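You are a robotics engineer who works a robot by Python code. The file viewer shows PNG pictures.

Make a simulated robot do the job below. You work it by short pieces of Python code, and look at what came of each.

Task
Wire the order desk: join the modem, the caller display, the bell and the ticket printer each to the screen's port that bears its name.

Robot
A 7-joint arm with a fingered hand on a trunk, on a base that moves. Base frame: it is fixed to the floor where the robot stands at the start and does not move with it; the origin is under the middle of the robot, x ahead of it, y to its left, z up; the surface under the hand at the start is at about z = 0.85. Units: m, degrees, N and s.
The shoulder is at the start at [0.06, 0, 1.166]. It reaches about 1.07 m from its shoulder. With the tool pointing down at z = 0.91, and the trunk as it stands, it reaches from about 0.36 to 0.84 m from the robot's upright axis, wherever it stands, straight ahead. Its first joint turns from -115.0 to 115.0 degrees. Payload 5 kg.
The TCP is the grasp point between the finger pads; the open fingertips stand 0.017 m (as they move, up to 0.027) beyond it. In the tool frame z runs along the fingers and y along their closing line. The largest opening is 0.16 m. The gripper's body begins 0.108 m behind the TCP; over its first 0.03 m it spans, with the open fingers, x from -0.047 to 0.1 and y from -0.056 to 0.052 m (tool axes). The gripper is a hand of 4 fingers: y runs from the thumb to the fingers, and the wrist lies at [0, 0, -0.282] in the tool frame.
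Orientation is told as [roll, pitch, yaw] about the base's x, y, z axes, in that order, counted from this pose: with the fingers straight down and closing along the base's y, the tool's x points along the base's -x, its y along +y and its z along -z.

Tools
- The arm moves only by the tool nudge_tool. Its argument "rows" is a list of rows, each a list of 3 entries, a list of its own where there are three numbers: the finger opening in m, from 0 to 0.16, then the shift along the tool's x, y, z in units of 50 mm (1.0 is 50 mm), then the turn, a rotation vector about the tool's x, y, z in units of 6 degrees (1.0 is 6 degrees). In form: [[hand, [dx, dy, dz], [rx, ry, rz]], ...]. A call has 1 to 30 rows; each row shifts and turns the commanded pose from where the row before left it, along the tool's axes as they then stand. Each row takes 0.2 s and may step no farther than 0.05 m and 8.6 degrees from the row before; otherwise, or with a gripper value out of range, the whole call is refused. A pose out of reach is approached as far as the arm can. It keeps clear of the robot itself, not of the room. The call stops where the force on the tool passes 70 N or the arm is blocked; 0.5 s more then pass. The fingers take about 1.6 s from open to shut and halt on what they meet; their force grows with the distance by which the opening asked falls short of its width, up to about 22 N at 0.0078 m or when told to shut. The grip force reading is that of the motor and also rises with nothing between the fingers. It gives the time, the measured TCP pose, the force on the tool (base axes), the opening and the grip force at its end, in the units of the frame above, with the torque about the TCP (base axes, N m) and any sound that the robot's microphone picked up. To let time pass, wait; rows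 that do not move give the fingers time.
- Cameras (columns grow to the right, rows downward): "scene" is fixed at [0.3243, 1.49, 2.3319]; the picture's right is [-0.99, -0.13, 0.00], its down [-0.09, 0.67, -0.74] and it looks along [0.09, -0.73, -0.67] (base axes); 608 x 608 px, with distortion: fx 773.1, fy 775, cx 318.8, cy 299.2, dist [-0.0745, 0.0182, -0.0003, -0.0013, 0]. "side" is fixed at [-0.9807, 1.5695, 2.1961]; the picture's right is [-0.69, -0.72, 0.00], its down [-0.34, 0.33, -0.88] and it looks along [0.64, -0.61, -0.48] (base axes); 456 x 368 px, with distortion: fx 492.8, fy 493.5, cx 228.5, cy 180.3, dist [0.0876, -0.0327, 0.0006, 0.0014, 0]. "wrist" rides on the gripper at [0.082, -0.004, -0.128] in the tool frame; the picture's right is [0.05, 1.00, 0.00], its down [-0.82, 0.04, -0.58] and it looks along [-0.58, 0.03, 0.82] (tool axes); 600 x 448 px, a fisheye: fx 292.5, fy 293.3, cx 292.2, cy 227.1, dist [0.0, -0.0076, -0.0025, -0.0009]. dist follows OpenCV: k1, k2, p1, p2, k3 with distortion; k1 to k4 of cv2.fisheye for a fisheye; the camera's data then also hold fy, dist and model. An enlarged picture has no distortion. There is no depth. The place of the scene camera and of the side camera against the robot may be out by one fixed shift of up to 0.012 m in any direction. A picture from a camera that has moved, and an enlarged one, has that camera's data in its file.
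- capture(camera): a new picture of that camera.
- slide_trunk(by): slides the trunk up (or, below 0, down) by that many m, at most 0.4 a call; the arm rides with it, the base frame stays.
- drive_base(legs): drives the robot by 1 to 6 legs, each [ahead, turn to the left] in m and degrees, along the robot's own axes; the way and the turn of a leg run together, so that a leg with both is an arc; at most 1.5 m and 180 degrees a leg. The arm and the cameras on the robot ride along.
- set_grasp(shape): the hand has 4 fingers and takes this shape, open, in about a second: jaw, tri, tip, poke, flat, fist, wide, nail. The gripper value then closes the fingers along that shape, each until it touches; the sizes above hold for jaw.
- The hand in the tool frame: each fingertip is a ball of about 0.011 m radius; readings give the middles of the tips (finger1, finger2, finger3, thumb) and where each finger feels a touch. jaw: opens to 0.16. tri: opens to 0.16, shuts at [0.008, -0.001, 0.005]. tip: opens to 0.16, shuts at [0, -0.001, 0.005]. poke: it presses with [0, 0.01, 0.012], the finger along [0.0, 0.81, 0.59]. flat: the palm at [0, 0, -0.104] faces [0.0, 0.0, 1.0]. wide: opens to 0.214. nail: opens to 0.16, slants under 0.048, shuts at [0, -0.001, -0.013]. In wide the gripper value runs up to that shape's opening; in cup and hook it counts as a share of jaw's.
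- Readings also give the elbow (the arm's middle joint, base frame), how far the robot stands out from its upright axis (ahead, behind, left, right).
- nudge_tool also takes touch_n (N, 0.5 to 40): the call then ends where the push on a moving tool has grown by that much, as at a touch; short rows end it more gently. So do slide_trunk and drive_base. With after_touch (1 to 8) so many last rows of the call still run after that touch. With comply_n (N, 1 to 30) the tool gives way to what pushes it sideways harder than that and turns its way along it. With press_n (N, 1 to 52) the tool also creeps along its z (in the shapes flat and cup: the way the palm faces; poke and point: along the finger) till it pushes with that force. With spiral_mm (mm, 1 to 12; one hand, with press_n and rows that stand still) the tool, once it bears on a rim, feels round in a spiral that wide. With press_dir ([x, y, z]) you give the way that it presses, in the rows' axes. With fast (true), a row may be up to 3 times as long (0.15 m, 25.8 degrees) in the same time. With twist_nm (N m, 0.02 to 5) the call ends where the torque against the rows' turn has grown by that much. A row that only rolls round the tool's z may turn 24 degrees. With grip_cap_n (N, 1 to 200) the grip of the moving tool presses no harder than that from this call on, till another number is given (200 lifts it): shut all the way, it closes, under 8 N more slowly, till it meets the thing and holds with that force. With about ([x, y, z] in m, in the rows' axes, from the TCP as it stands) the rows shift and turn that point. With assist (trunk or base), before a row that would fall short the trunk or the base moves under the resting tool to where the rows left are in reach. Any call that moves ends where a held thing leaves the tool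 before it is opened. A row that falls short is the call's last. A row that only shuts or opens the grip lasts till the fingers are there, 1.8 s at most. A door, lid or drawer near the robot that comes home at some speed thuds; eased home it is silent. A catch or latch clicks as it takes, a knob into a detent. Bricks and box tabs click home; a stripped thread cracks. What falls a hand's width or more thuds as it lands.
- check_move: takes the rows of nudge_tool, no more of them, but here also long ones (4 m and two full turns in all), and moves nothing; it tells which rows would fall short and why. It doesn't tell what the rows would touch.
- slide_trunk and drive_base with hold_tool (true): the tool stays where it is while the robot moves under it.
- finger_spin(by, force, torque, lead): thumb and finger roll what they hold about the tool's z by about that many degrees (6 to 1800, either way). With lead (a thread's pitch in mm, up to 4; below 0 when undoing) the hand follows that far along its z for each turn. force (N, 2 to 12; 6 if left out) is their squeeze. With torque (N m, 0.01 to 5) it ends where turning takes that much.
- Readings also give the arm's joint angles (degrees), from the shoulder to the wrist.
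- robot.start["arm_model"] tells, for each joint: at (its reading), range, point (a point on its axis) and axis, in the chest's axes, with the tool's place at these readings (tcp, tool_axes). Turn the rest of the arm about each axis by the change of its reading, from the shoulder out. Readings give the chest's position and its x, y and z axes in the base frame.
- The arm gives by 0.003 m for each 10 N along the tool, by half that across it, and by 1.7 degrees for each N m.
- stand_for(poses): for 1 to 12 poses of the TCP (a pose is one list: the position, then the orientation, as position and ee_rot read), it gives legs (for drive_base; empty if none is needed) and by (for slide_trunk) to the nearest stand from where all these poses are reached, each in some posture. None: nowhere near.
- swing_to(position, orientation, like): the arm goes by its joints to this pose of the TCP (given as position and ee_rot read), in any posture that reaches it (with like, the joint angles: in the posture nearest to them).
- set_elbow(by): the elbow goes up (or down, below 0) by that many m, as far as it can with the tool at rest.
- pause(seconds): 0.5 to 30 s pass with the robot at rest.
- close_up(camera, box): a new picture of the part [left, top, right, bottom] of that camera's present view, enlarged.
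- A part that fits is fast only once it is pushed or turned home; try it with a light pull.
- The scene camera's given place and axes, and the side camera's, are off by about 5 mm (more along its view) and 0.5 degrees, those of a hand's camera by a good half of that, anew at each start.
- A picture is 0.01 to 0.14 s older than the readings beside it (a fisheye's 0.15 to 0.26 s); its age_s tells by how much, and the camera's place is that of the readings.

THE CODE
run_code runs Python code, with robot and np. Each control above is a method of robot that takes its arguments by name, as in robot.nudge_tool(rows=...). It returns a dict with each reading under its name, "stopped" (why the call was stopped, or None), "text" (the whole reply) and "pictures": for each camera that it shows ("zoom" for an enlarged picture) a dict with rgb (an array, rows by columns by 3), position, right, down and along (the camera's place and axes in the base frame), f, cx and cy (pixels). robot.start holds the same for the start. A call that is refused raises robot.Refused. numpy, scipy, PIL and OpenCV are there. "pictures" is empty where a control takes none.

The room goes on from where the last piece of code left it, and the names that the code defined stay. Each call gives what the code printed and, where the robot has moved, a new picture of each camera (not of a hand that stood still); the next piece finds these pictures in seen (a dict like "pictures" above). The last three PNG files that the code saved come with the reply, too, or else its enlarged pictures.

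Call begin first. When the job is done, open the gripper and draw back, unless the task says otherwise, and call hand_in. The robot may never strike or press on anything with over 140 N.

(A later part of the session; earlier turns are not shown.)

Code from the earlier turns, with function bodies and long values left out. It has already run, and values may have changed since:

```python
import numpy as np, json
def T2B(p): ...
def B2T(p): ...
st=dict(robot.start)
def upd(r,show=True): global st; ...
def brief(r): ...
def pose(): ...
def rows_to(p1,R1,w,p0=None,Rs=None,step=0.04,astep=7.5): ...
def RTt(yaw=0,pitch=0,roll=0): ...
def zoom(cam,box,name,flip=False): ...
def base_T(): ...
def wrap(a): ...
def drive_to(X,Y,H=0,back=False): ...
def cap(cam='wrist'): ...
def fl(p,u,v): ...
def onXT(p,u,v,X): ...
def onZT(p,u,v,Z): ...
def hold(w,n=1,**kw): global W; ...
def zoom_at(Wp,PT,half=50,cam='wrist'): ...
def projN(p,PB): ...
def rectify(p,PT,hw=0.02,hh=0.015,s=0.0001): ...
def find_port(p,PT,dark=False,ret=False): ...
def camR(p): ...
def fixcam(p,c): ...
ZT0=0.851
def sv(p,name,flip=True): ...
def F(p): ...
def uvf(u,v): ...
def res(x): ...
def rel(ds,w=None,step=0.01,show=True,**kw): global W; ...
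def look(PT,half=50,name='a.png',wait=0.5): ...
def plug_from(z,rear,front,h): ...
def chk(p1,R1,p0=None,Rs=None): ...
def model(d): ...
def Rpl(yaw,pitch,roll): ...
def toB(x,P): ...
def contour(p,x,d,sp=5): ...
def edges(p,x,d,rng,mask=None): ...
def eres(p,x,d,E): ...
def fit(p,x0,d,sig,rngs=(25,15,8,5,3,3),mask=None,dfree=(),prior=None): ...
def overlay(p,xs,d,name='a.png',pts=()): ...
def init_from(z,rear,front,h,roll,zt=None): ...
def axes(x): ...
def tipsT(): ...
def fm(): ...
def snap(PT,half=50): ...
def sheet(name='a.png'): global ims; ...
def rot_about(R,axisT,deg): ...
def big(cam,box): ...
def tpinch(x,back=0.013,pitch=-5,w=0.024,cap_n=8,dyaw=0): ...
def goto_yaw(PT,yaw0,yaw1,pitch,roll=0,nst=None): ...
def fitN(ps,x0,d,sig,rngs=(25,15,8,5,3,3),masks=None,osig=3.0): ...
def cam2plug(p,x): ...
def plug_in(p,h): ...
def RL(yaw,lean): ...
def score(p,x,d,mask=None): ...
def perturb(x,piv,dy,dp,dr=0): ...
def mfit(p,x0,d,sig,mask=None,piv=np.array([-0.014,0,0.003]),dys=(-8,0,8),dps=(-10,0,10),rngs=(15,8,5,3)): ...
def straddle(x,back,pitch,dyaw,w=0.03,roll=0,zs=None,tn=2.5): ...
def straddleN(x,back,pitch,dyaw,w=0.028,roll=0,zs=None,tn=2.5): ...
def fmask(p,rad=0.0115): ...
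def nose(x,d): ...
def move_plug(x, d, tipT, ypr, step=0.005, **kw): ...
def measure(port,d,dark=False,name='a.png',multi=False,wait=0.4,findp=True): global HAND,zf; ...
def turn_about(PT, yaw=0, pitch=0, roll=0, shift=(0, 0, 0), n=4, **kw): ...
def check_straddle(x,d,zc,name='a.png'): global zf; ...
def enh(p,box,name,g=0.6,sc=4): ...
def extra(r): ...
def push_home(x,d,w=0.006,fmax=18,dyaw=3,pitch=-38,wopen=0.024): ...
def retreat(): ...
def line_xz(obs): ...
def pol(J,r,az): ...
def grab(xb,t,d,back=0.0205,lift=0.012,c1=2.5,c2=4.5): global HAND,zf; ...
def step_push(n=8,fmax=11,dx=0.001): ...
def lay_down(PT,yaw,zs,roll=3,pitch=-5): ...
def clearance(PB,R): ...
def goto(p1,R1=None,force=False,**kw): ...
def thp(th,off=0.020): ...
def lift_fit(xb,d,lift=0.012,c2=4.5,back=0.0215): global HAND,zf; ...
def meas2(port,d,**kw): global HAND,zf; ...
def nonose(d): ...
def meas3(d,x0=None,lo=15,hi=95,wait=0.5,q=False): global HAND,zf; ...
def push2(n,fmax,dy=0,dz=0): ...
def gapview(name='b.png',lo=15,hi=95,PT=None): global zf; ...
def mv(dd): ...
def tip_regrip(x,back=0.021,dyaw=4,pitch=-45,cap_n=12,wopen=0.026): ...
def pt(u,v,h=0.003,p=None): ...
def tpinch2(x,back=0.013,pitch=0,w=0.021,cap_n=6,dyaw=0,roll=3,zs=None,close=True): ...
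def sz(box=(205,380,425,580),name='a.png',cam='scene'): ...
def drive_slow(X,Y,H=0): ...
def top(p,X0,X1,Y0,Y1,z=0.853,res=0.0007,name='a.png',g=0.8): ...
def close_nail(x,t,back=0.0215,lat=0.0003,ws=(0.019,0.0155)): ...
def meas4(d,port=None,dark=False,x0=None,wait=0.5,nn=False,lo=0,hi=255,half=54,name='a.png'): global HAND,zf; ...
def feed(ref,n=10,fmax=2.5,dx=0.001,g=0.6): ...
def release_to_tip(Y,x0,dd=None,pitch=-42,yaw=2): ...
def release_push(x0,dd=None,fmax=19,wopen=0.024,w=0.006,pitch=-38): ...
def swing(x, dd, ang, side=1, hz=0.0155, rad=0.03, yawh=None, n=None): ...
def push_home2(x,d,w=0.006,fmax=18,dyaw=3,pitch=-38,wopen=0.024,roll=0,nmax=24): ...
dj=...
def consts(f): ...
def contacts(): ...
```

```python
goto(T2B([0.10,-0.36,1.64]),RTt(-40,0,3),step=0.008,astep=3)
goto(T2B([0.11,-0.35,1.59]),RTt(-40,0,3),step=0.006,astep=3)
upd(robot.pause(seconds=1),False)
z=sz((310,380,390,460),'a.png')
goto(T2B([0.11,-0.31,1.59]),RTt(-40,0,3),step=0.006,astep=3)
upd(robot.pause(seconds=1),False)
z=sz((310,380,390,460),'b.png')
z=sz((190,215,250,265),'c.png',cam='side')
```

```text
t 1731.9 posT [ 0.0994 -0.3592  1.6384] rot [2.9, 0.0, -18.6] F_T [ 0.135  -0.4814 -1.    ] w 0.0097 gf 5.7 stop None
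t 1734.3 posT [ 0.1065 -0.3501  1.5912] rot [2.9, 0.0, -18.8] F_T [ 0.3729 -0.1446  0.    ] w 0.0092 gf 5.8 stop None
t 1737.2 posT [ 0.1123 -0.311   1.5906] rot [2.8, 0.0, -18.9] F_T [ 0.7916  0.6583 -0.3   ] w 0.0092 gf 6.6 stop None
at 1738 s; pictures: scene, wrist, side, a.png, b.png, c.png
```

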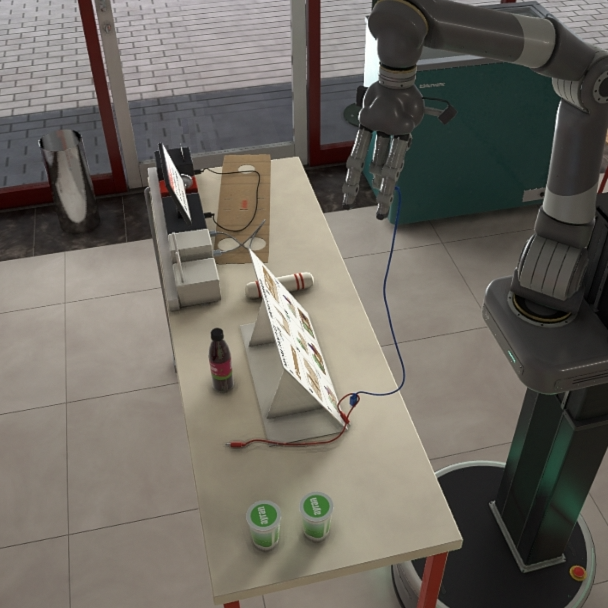

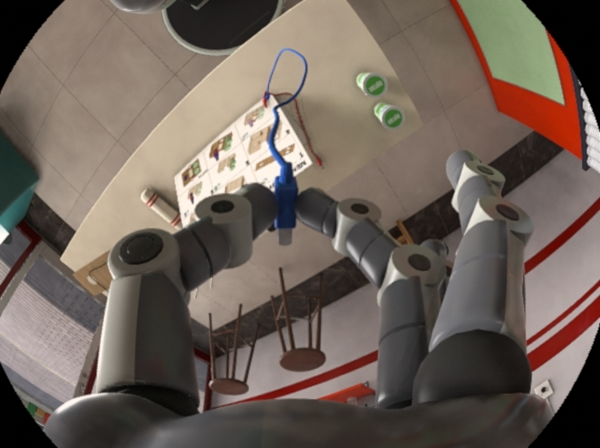

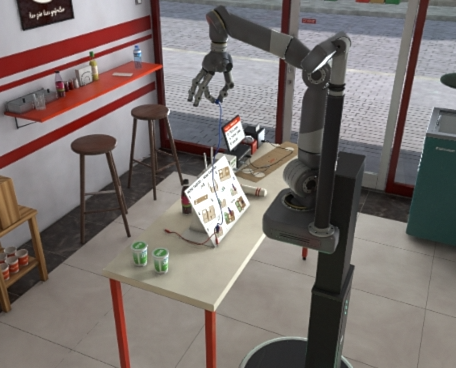

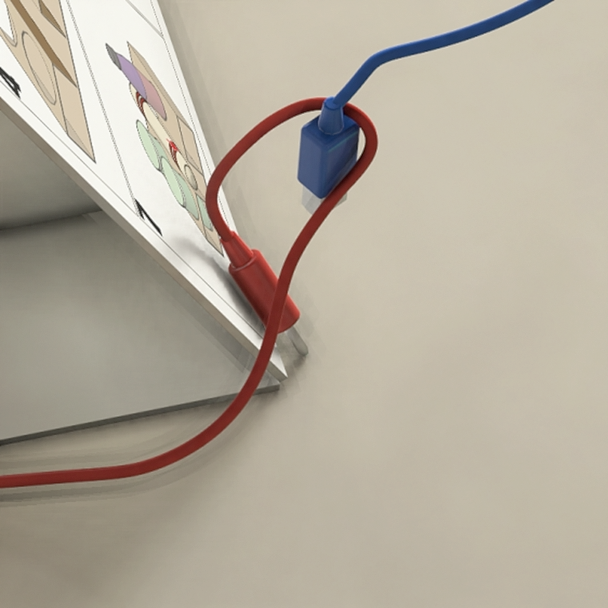

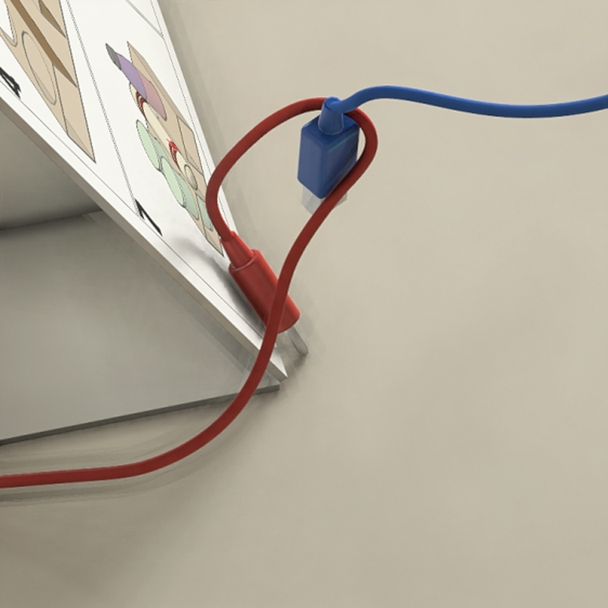

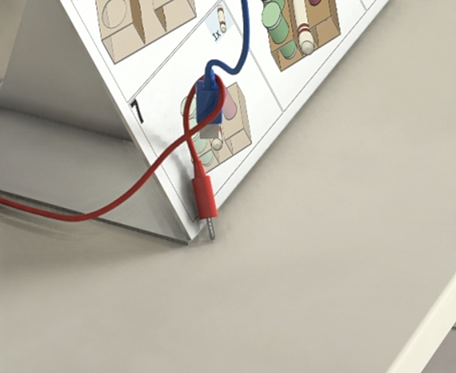

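```python
goto(T2B([0.09,-0.22,1.62]),RTt(-40,0,3),step=0.008,astep=3)
goto(T2B([0.09,-0.19,1.665]),RTt(-40,0,3),step=0.006,astep=3)
upd(robot.pause(seconds=1.5),False)
z=sz((300,380,410,490),'b.png')
z=sz((170,200,250,280),'c.png',cam='side')
```

```text
t 1741.2 posT [ 0.0906 -0.2178  1.6199] rot [3.4, 0.1, -19.0] F_T [-0.0836  0.8905  0.2   ] w 0.0092 gf 6.5 stop None
t 1743.6 posT [ 0.0899 -0.192   1.6659] rot [2.9, -0.2, -18.4] F_T [-0.1599 -0.6888 -1.2   ] w 0.0091 gf 6.4 stop None
at 1746 s; pictures: scene, wrist, side, b.png, c.png
```

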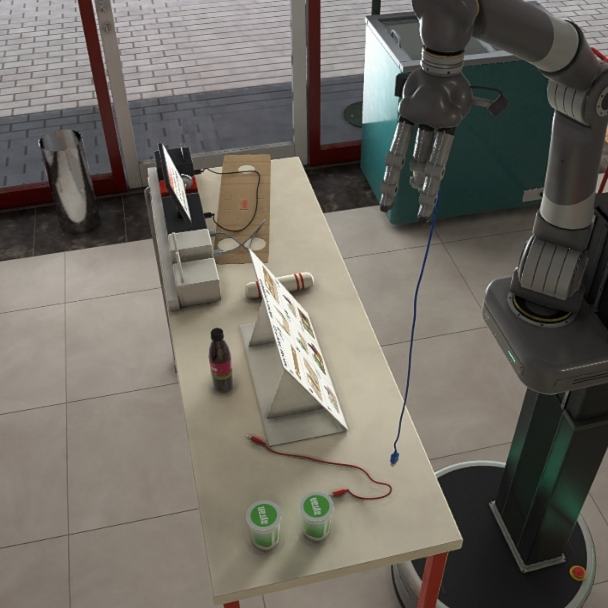

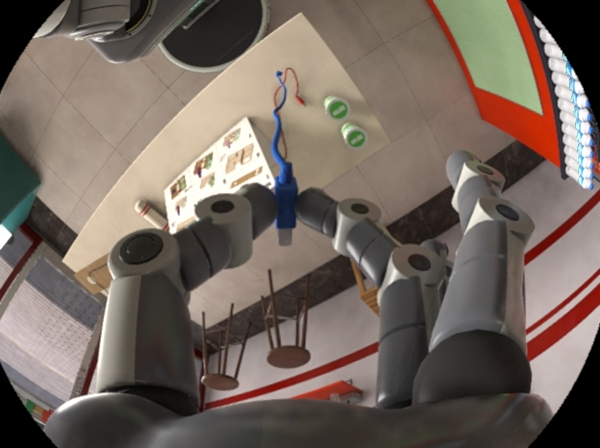

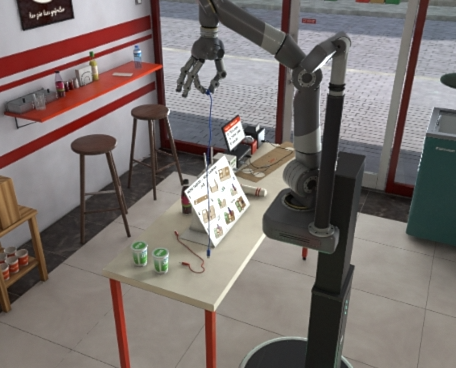

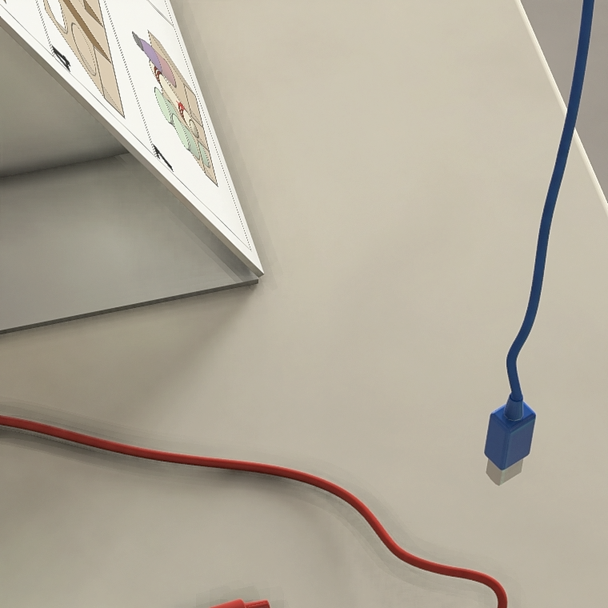

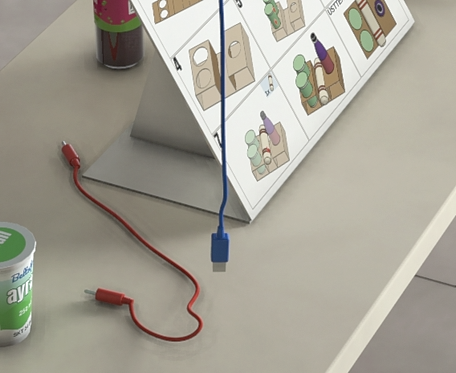

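```python
goto(T2B([0.095,-0.28,1.67]),RTt(-40,0,3),step=0.008,astep=3)
upd(robot.pause(seconds=1),False)
drive_slow(-0.315,-1.08,0)
upd(robot.pause(seconds=2),False); print(st['width'],st.get('touch'))
z=sz((200,150,360,310),'b.png')
```

```text
t 1751.0 posT [ 0.0956 -0.2792  1.6702] rot [3.0, 0.1, -19.0] F_T [0.4814 0.135  0.    ] w 0.0092 gf 5.9 stop None
t 1765.0 posT [-0.2948 -0.7078  1.6689] rot [2.9, 0.1, -109.4] F_T [ 0.2226  0.0209 -0.2   ] w 0.0094 gf 5.8 stop None
t 1786.0 posT [-0.2823 -1.4903  1.6685] rot [3.0, 0.1, -109.1] F_T [ 0.704  0.156 -0.5  ] w 0.0094 gf 6.6 stop None
t 1798.5 posT [ 0.1054 -1.0822  1.6688] rot [3.0, -0.1, -21.6] F_T [-1.0352 -0.4566 -0.4   ] w 0.0095 gf 5.5 stop None
base (np.float64(-0.29902335963834786), np.float64(-1.0809182440825924), -1.6999999999999993)
0.0095 [None, [-0.0001, 0.0059, 0.0047], None, [0.0004, -0.0063, 0.0052]]
at 1801 s; pictures: scene, wrist, side, b.png
```

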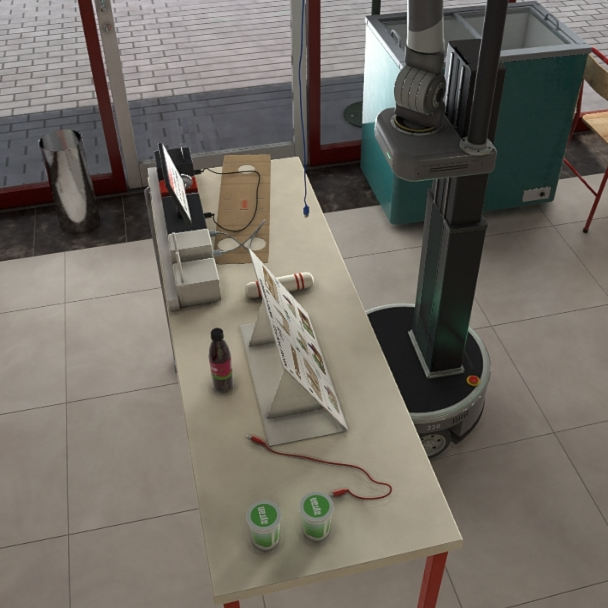

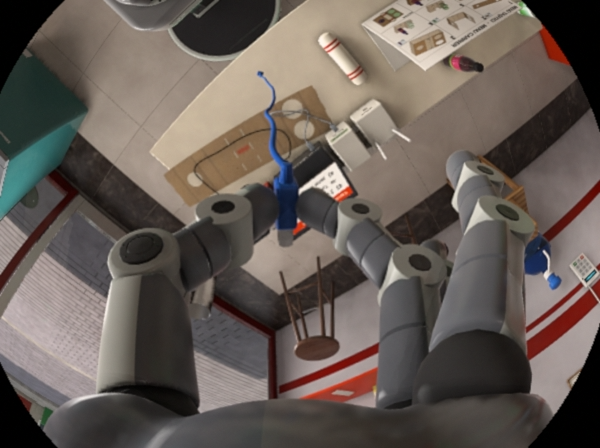

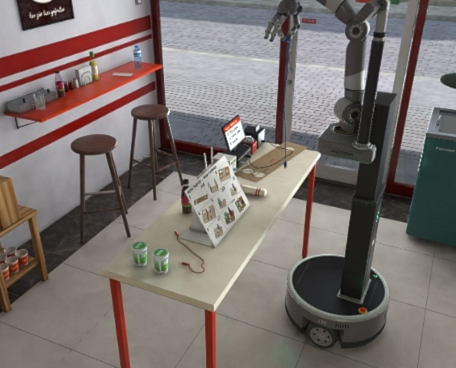

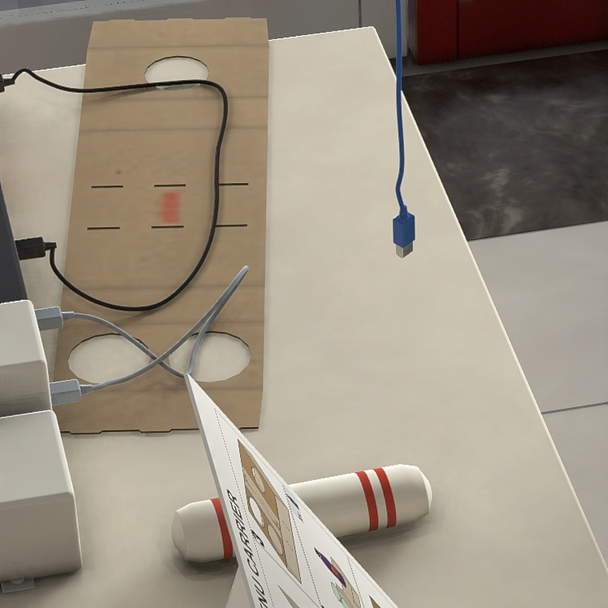

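```python
goto(T2B([0.125,-1.08,1.62]),RTt(-42,0,3),step=0.006,astep=3)
upd(robot.pause(seconds=3),False)
zs_=sz((280,205,320,245),'a.png')
zd_=sz((268,145,308,185),'c.png',cam='side')
Wb=cap(); zw=zoom_at(Wb,[0.09,-1.08,0.88],50); sv(zw,'b.png')
print(B2T(zs_['position']),B2T(zd_['position']))
```

```text
t 1805.9 posT [ 0.1253 -1.0802  1.6193] rot [2.9, 0.1, -21.2] F_T [ 0.5746  0.0989 -1.4   ] w 0.0083 gf 5.9 stop None
[0.5028 0.7613 2.3319] [-0.6851  1.3073  2.1961]
at 1809 s; pictures: scene, wrist, side, a.png, c.png, b.png
```

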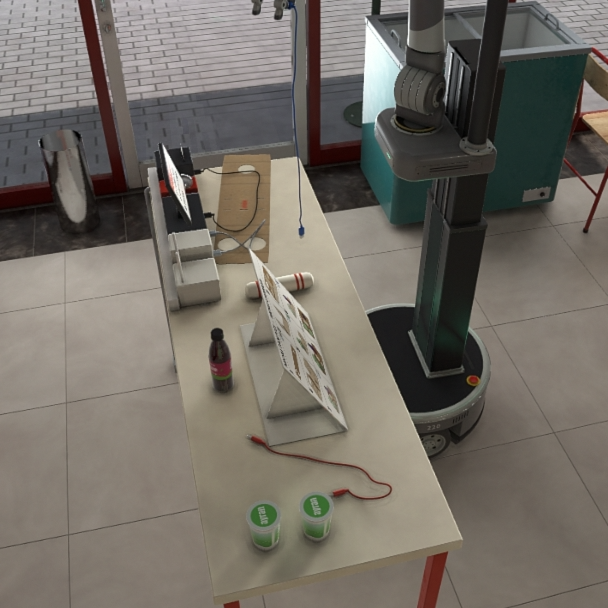

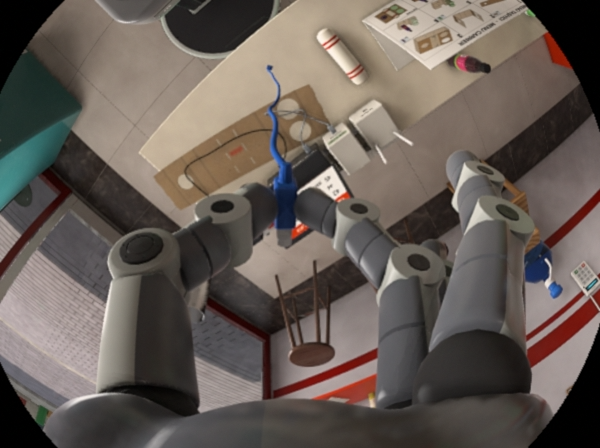

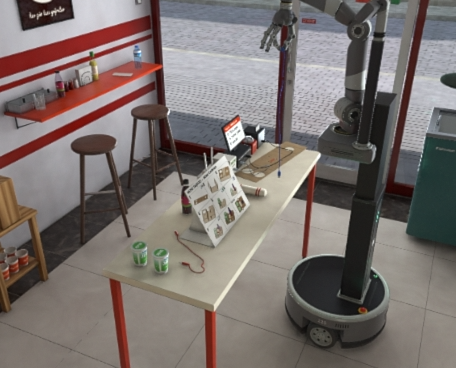

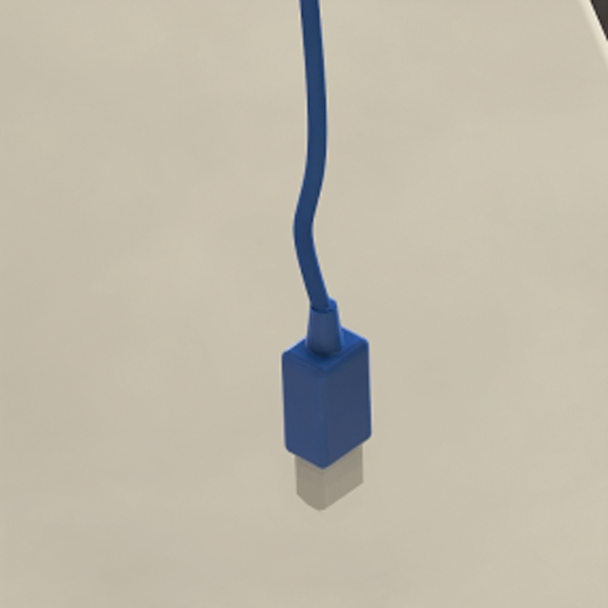

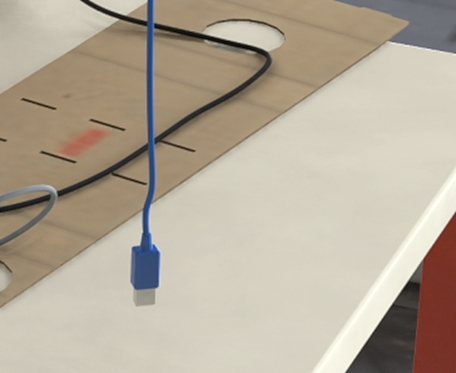

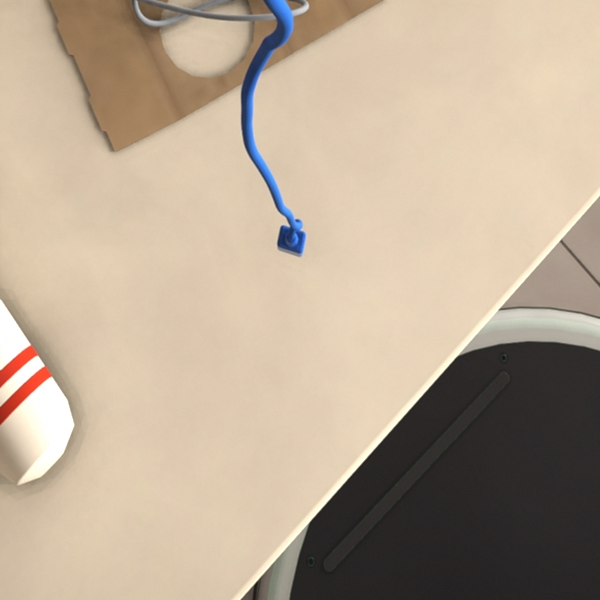

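```python
def ray(p,u,v):
    dd=p['along']+ (u-p['cx'])/p['f']*np.array(p['right'])+(v-p['cy'])/p['f']*np.array(p['down']); return np.array(p['position']),dd/np.linalg.norm(dd)
def tri(obs):
    A=np.zeros((3,3)); b=np.zeros(3)
    for p,u,v in obs:
        o,dd=ray(p,u,v); M=np.eye(3)-np.outer(dd,dd); A+=M; b+=M@o
    return B2T(np.linalg.solve(A,b))
print(tri([(zs_,329,492),(zd_,145,301)]), tri([(zs_,329,492),(F(zw),*uvf(293,243))]))
goto(T2B([0.11,-1.06,1.63]),RTt(-90,0,3),step=0.006,astep=3)
goto(T2B([0.095,-1.07,1.63]),RTt(-142,0,3),step=0.006,astep=3)
upd(robot.pause(seconds=4),False)
zs_=sz((270,205,320,255),'a.png')
zd_=sz((260,145,308,185),'c.png',cam='side')
Wb=cap(); zw=zoom_at(Wb,[0.11,-1.05,0.88],50); sv(zw,'b.png')
```

```text
[ 0.1076 -1.0649  0.8755] [ 0.0991 -1.0862  0.8632]
t 1812.8 posT [ 0.1098 -1.0597  1.6319] rot [3.2, -0.1, -68.9] F_T [ 0.5956 -0.1237 -0.7   ] w 0.0083 gf 5.9 stop None
t 1816.9 posT [ 0.0936 -1.0698  1.6299] rot [3.0, 0.0, -120.8] F_T [ 0.6831  0.3786 -0.4   ] w 0.0083 gf 6.0 stop None
at 1821 s; pictures: scene, wrist, side, a.png, c.png, b.png
```

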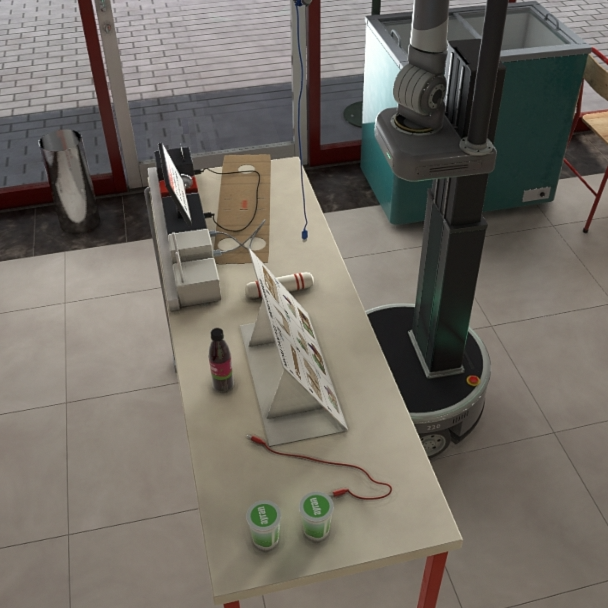

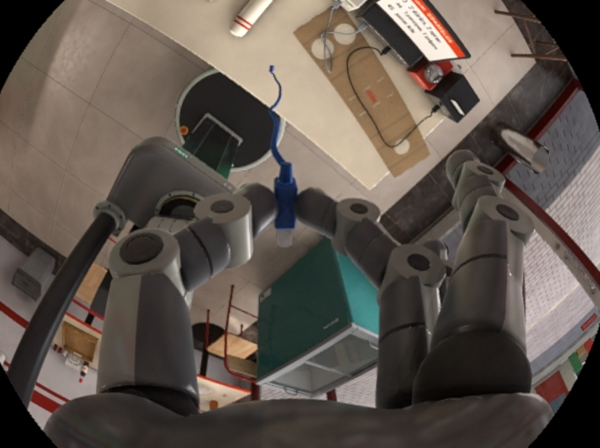

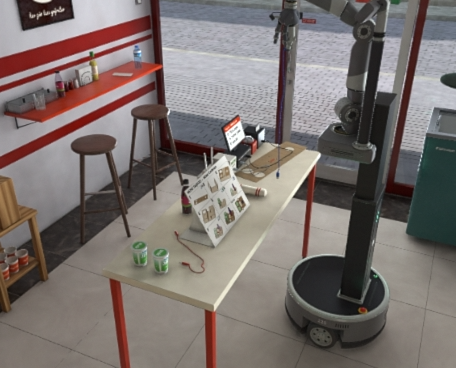

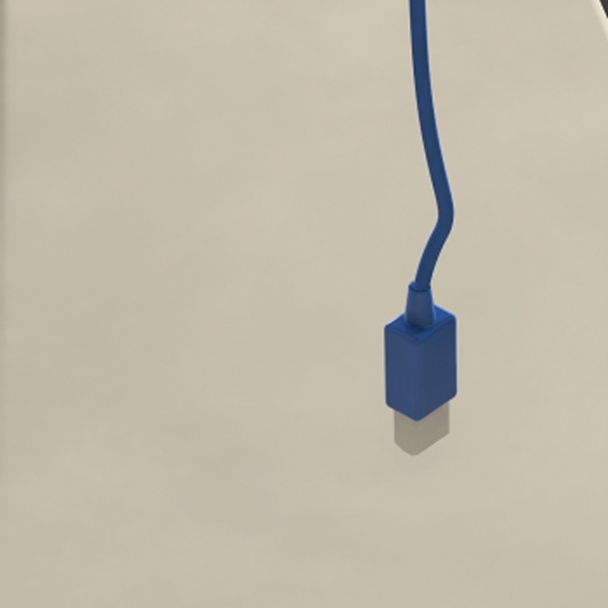

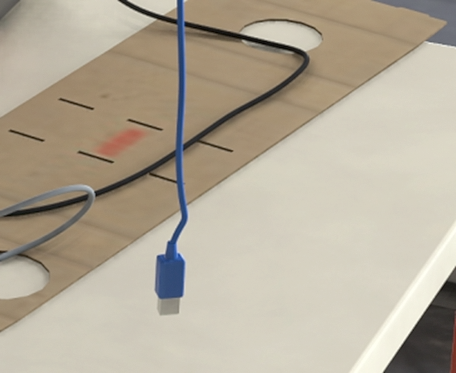

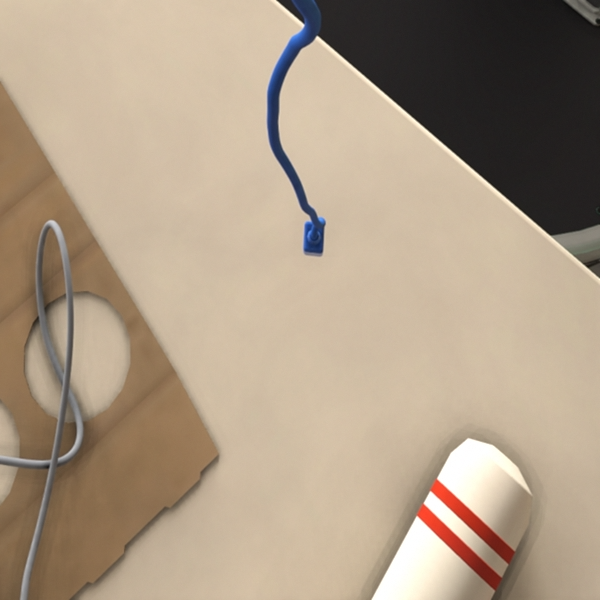

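```python
goto(T2B([0.10,-1.09,1.63]),RTt(-185,0,3),step=0.006,astep=3)
goto(T2B([0.10,-1.11,1.63]),RTt(-232,0,3),step=0.006,astep=3)
upd(robot.pause(seconds=4),False)
zs_=sz((270,195,320,245),'a.png')
zd_=sz((260,145,308,185),'c.png',cam='side')
Wb=cap(); zw=zoom_at(Wb,[0.11,-1.12,0.88],50); sv(zw,'b.png'); print(st['joints'] if 'joints' in st else [k for k in st])
```

```text
t 1824.3 posT [ 0.1004 -1.0915  1.6305] rot [2.7, -0.1, -163.6] F_T [ 0.1503 -0.1656 -0.3   ] w 0.0083 gf 6.0 stop None
t 1828.0 posT [ 0.1005 -1.1118  1.6304] rot [3.4, 0.0, 148.9] F_T [-0.295  -0.2074 -0.4   ] w 0.0083 gf 5.9 stop None
['stopped', 'text', 't', 'position', 'ee_rot', 'contact_force', 'mean force', 'ft_torque', 'width', 'gripper_force', 'shape', 'fingertips', 'touch', 'joint angles', 'elbow', 'trunk travel left (down, up)', 'robot x, y, heading', 'stands out', 'chest position', 'chest axes', 'pictures']
at 1832 s; pictures: scene, wrist, side, a.png, c.png, b.png
```

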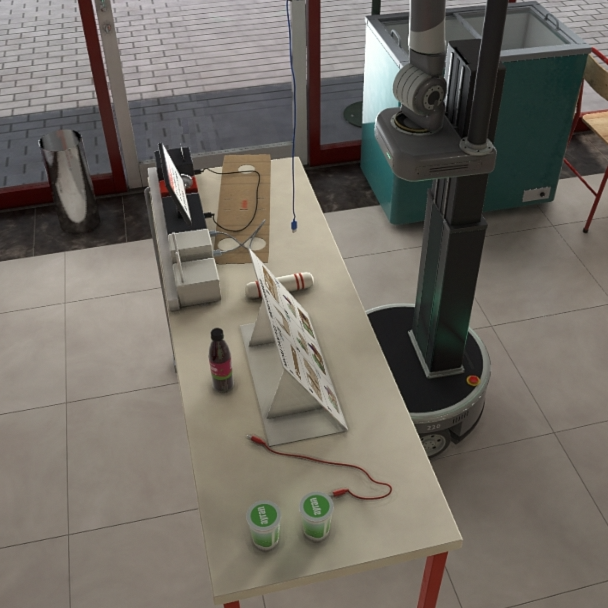

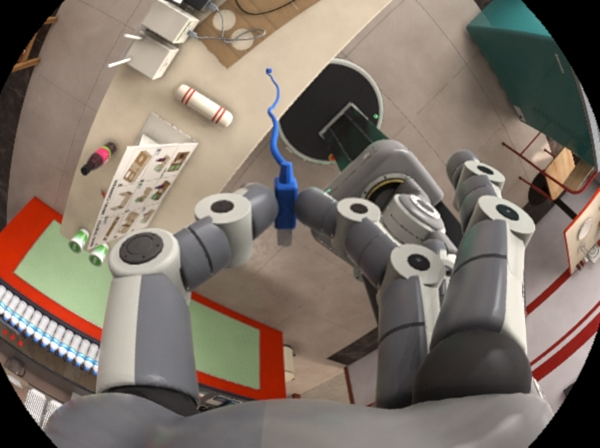

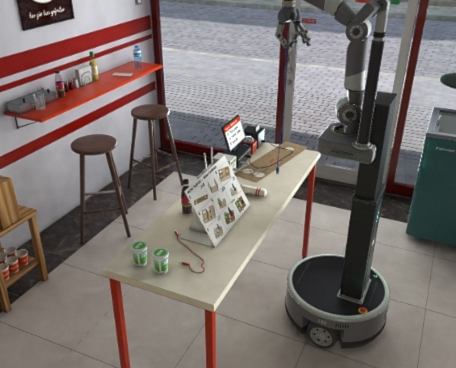

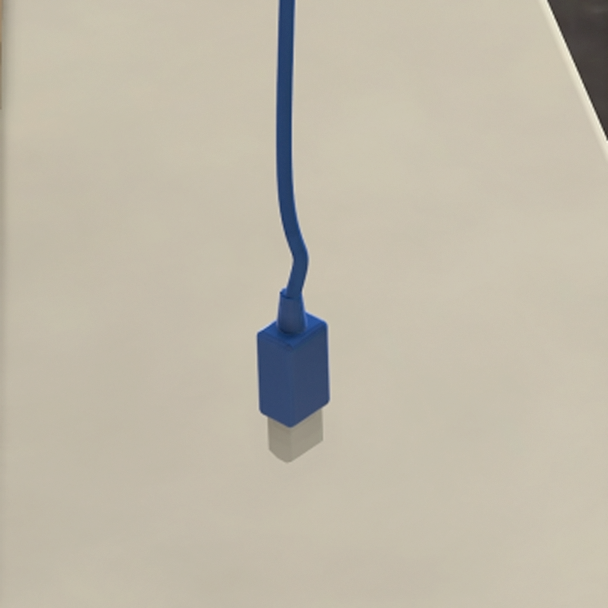

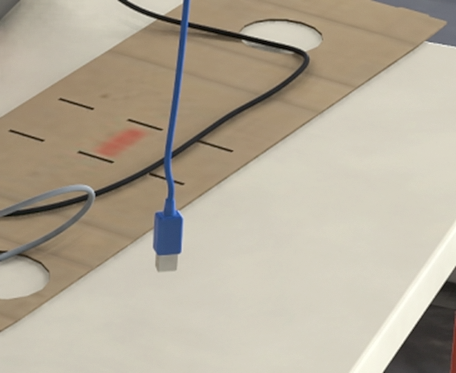

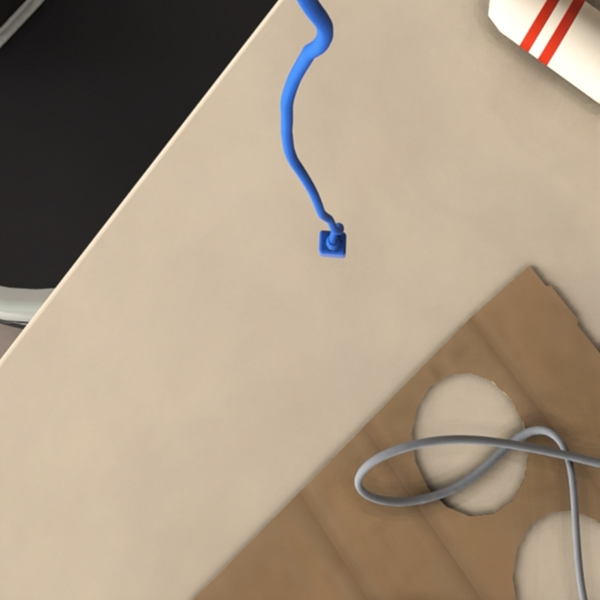

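```python
print(tri([(zs_,296,443),(zd_,166,266)]), tri([(zs_,296,443),(F(zw),*uvf(333,247))]), B2T(st['position']), st['joint angles'],st['trunk travel left (down, up)'])
goto(T2B([0.085,-1.42,1.63]),RTt(-232,0,3),step=0.008,astep=3)
upd(robot.pause(seconds=5),False)
zs_=sz((262,150,312,200),'a.png')
Wb=cap(); zw=zoom_at(Wb,[0.10,-1.44,0.88],50); sv(zw,'b.png')
```

```text
[ 0.126  -1.0852  0.8866] [ 0.1217 -1.1022  0.8796] [ 0.1007 -1.1098  1.6297] [-19.2, -5.3, -17.4, 73.0, -67.9, 152.6, 76.9] [-0.947, 0.043]
t 1841.0 posT [ 0.0847 -1.4187  1.6288] rot [2.9, 0.2, 149.1] F_T [-0.9837 -0.0475 -0.5   ] w 0.0088 gf 5.8 stop None
at 1846 s; pictures: scene, wrist, side, a.png, b.png
```

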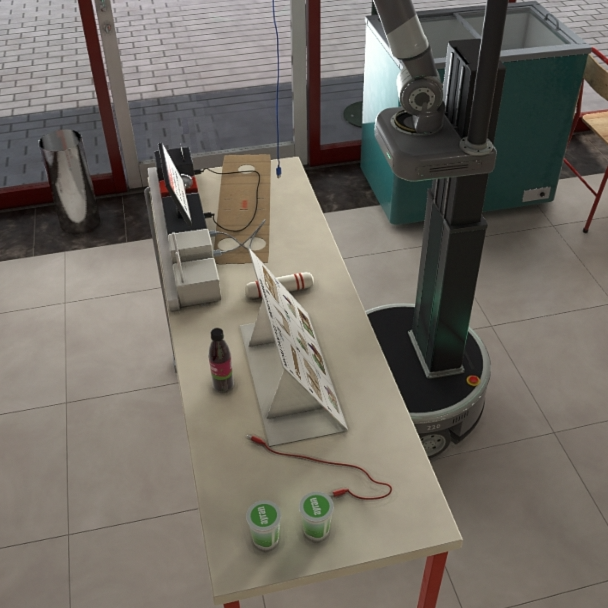

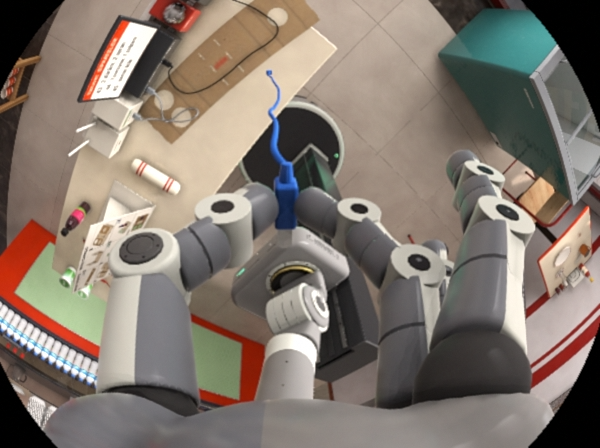

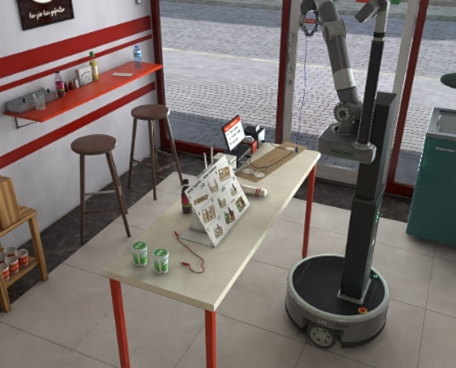

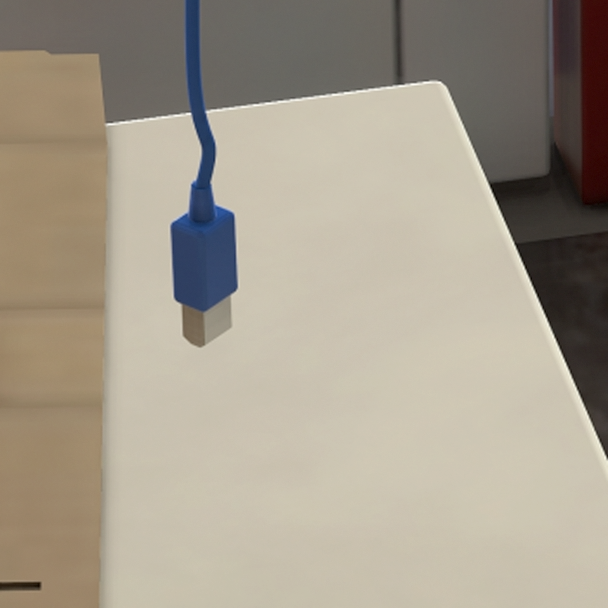

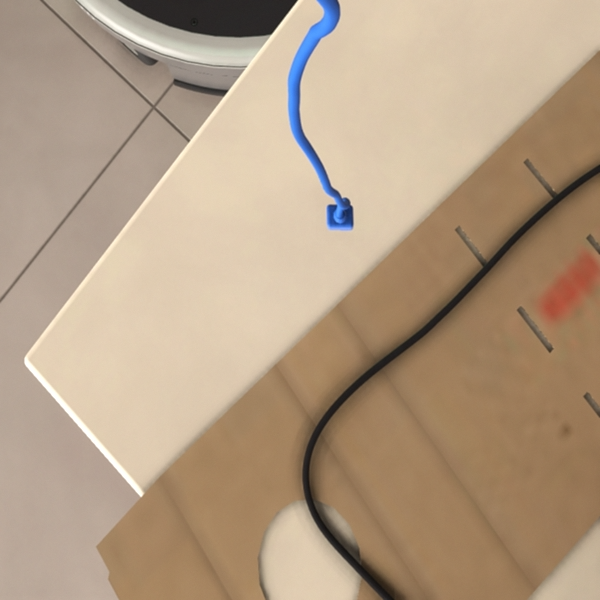

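```python
u=np.array([np.cos(np.radians(122)),np.sin(np.radians(122)),0])
rel([0,0,-0.026],step=0.003,show=False)
rel(u*0.03+[0,0,-0.015],step=0.003,show=False)
rel(u*0.025+[0,0,-0.045],step=0.004)
upd(robot.pause(seconds=1),False)
zs_=sz((262,155,312,205),'a.png')
Wb=cap(); zw=zoom_at(Wb,[0.09,-1.40,0.86],50); sv(zw,'b.png')
```

```text
t 1854.3 posT [ 0.0545 -1.3715  1.5429] rot [3.0, 0.1, 148.9] F_T [-0.1503  0.1656  0.2   ] w 0.0088 gf 5.8 stop None
at 1855 s; pictures: scene, wrist, side, a.png, b.png
```

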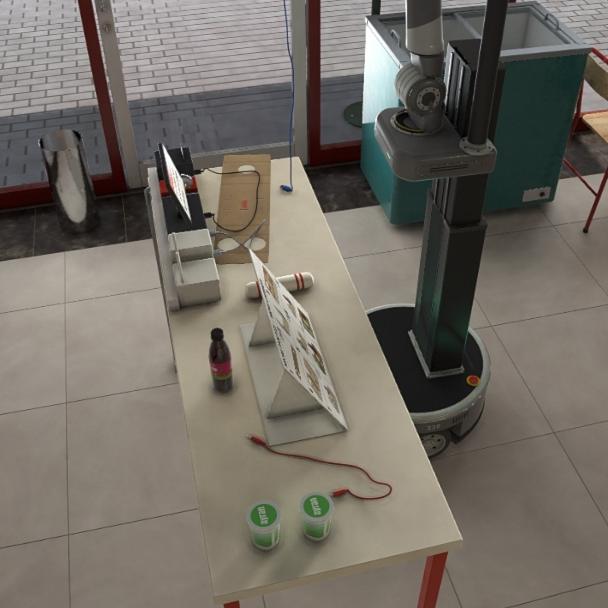

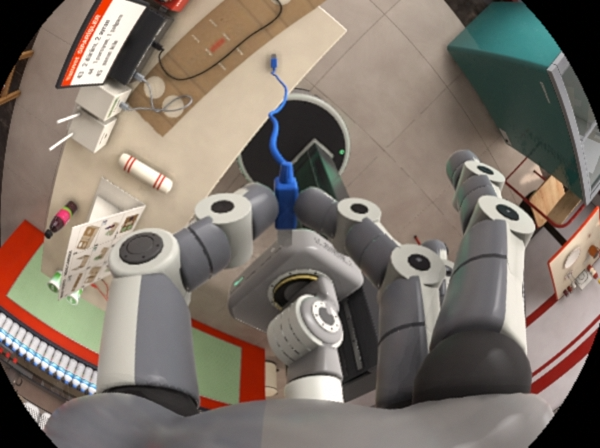

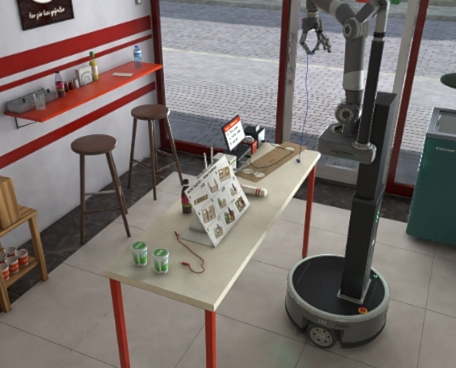

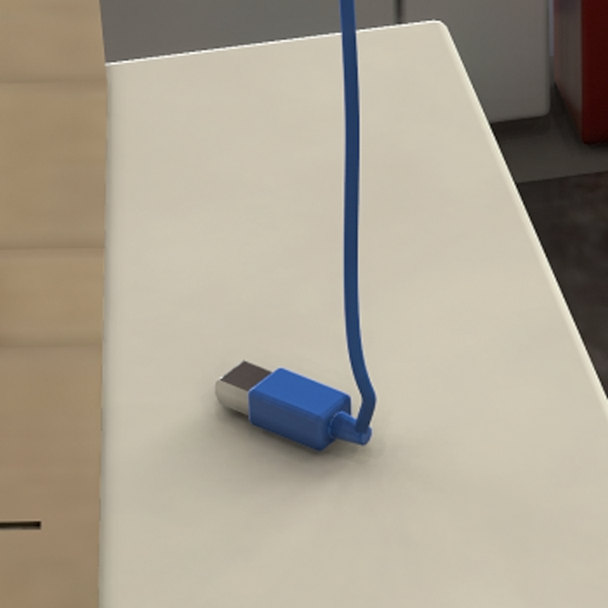

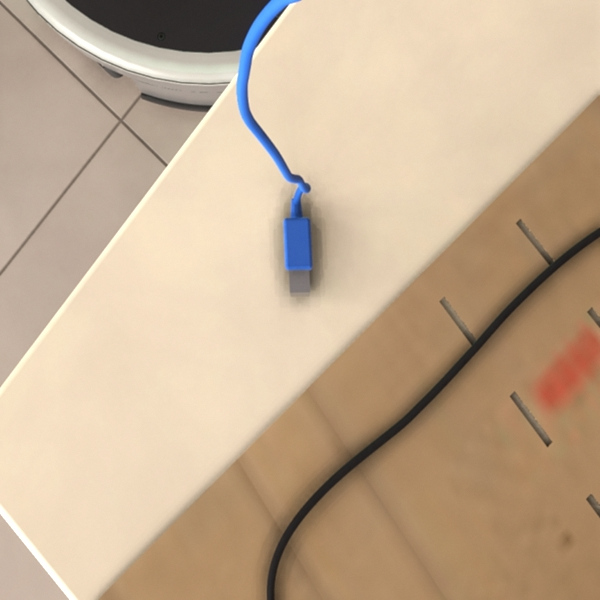

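```python
goto(T2B([0.075,-1.29,1.48]),RTt(-175,0,3),step=0.01,astep=4,show=False)
goto(T2B([0.08,-1.21,1.40]),RTt(-115,0,3),step=0.01,astep=4,show=False)
goto(T2B([0.08,-1.13,1.32]),RTt(-55,0,3),step=0.01,astep=4)
goto(T2B([0.085,-1.03,1.22]),RTt(0,0,3),step=0.01,astep=4)
upd(robot.pause(seconds=0.5),False)
z=sz((220,150,380,310),'a.png')
```

```text
t 1866.0 posT [ 0.0777 -1.1301  1.3202] rot [3.0, 0.0, -34.1] F_T [-0.3995  0.9058  0.1   ] w 0.0088 gf 6.0 stop None
t 1869.6 posT [ 0.0869 -1.03    1.2194] rot [3.2, -0.1, 21.1] F_T [-0.1865  0.0723  0.1   ] w 0.0088 gf 5.8 stop None
at 1870 s; pictures: scene, wrist, side, a.png
```

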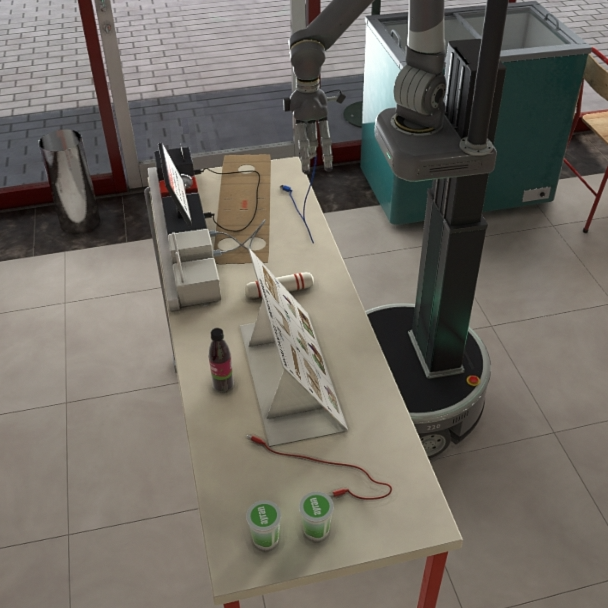

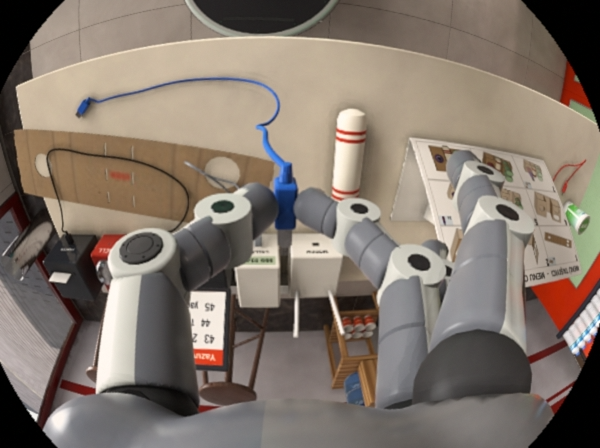

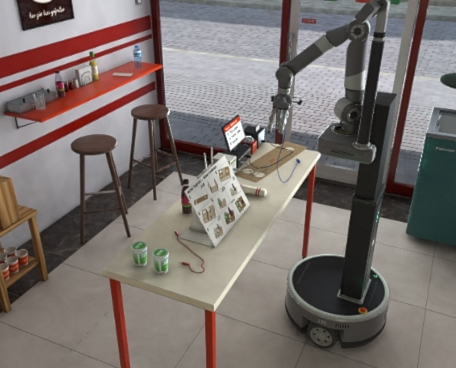

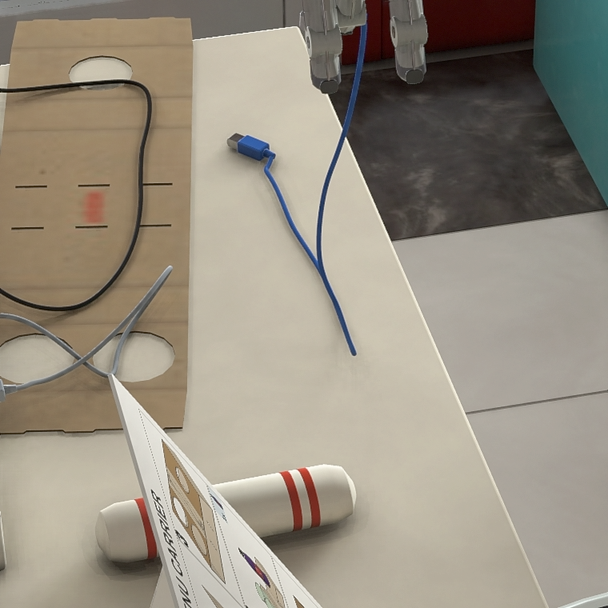

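```python
goto(T2B([0.085,-0.92,1.13]),RTt(10,0,3),step=0.012,astep=4,show=False)
upd(robot.slide_trunk(by=-0.05),False)
goto(T2B([0.085,-0.80,0.97]),RTt(20,0,3),step=0.012,astep=4,show=False)
goto(T2B([0.085,-0.76,0.89]),RTt(25,0,3),step=0.01,astep=4)
upd(robot.pause(seconds=0.5),False)
z=sz((220,170,400,350),'a.png')
```

```text
t 1879.5 posT [ 0.0848 -0.7614  0.8914] rot [2.9, 0.1, 46.0] F_T [ 0.2588  0.1141 -0.7   ] w 0.0088 gf 5.8 stop None
at 1880 s; pictures: scene, wrist, side, a.png
```

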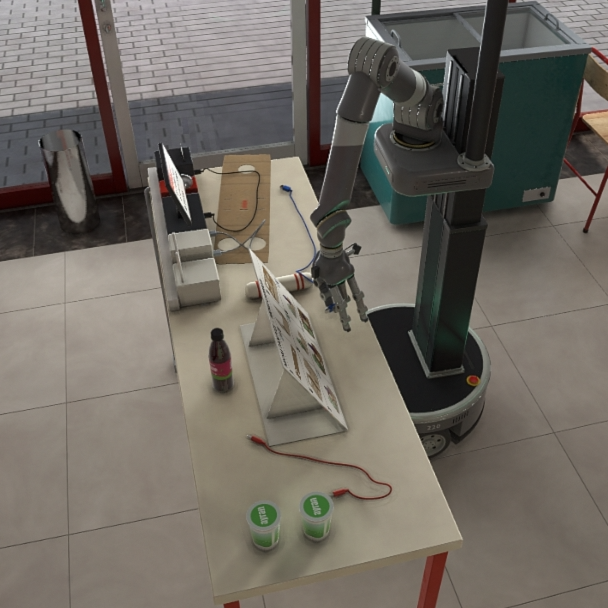

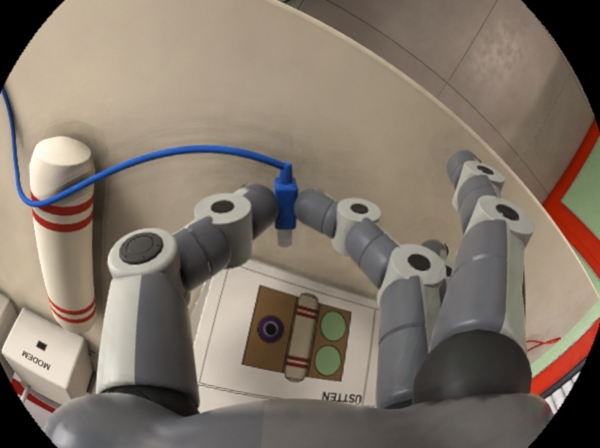

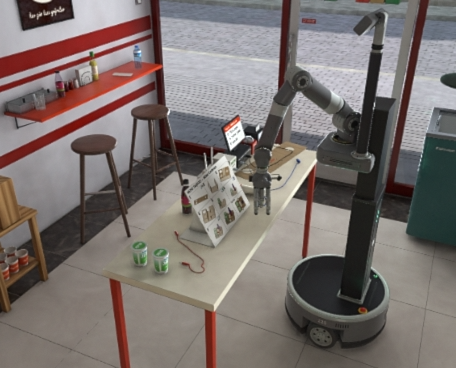

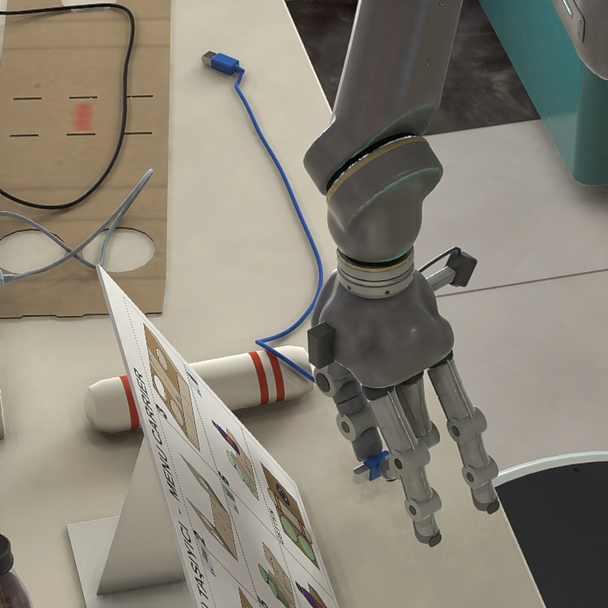

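```python
r=rel([0,0,-0.03],step=0.0009,touch_n=2); print(r.get('touch'))
hold(0.016,1); hold(0.04,2); rel([0,0,0.02],step=0.01)
pp=B2T(st['position'])
z=look([pp[0],pp[1],0.858],50,name='a.png'); zf=F(z)
x0=np.r_[pp[:2]+0.015*np.array([np.cos(np.radians(25)),np.sin(np.radians(25))]),ZT0+0.0078,25,0,90]
x,_=fit(zf,x0,dj,[.005,.005,.0005,8,3,5],rngs=(25,15,8,5,3),mask=fmask(zf)); overlay(zf,[x],dj,'a.png')
```

```text
t 1885.4 posT [ 0.0854 -0.7615  0.8711] rot [3.0, 0.1, 46.5] F_T [0.5899 0.4147 0.2   ] w 0.0096 gf 6.0 stop stopped in row 25: the force on the tool changed by as much as was asked; the commanded pose now lies on the row's line, as far along as the tool got
[None, [0.0001, 0.0056, 0.0047], None, [-0.0001, -0.0052, 0.0043]]
t 1888.8 posT [ 0.0836 -0.7604  0.8911] rot [2.9, 0.1, 46.7] F_T [ 0.4243  0.2644 -0.4   ] w 0.0394 gf 0.0 stop None
fit [ 0.0956 -0.7504  0.8589] [28.6  1.  88.5] n 86 med 0.38 {}
at 1889 s; pictures: scene, wrist, side, a.png
```

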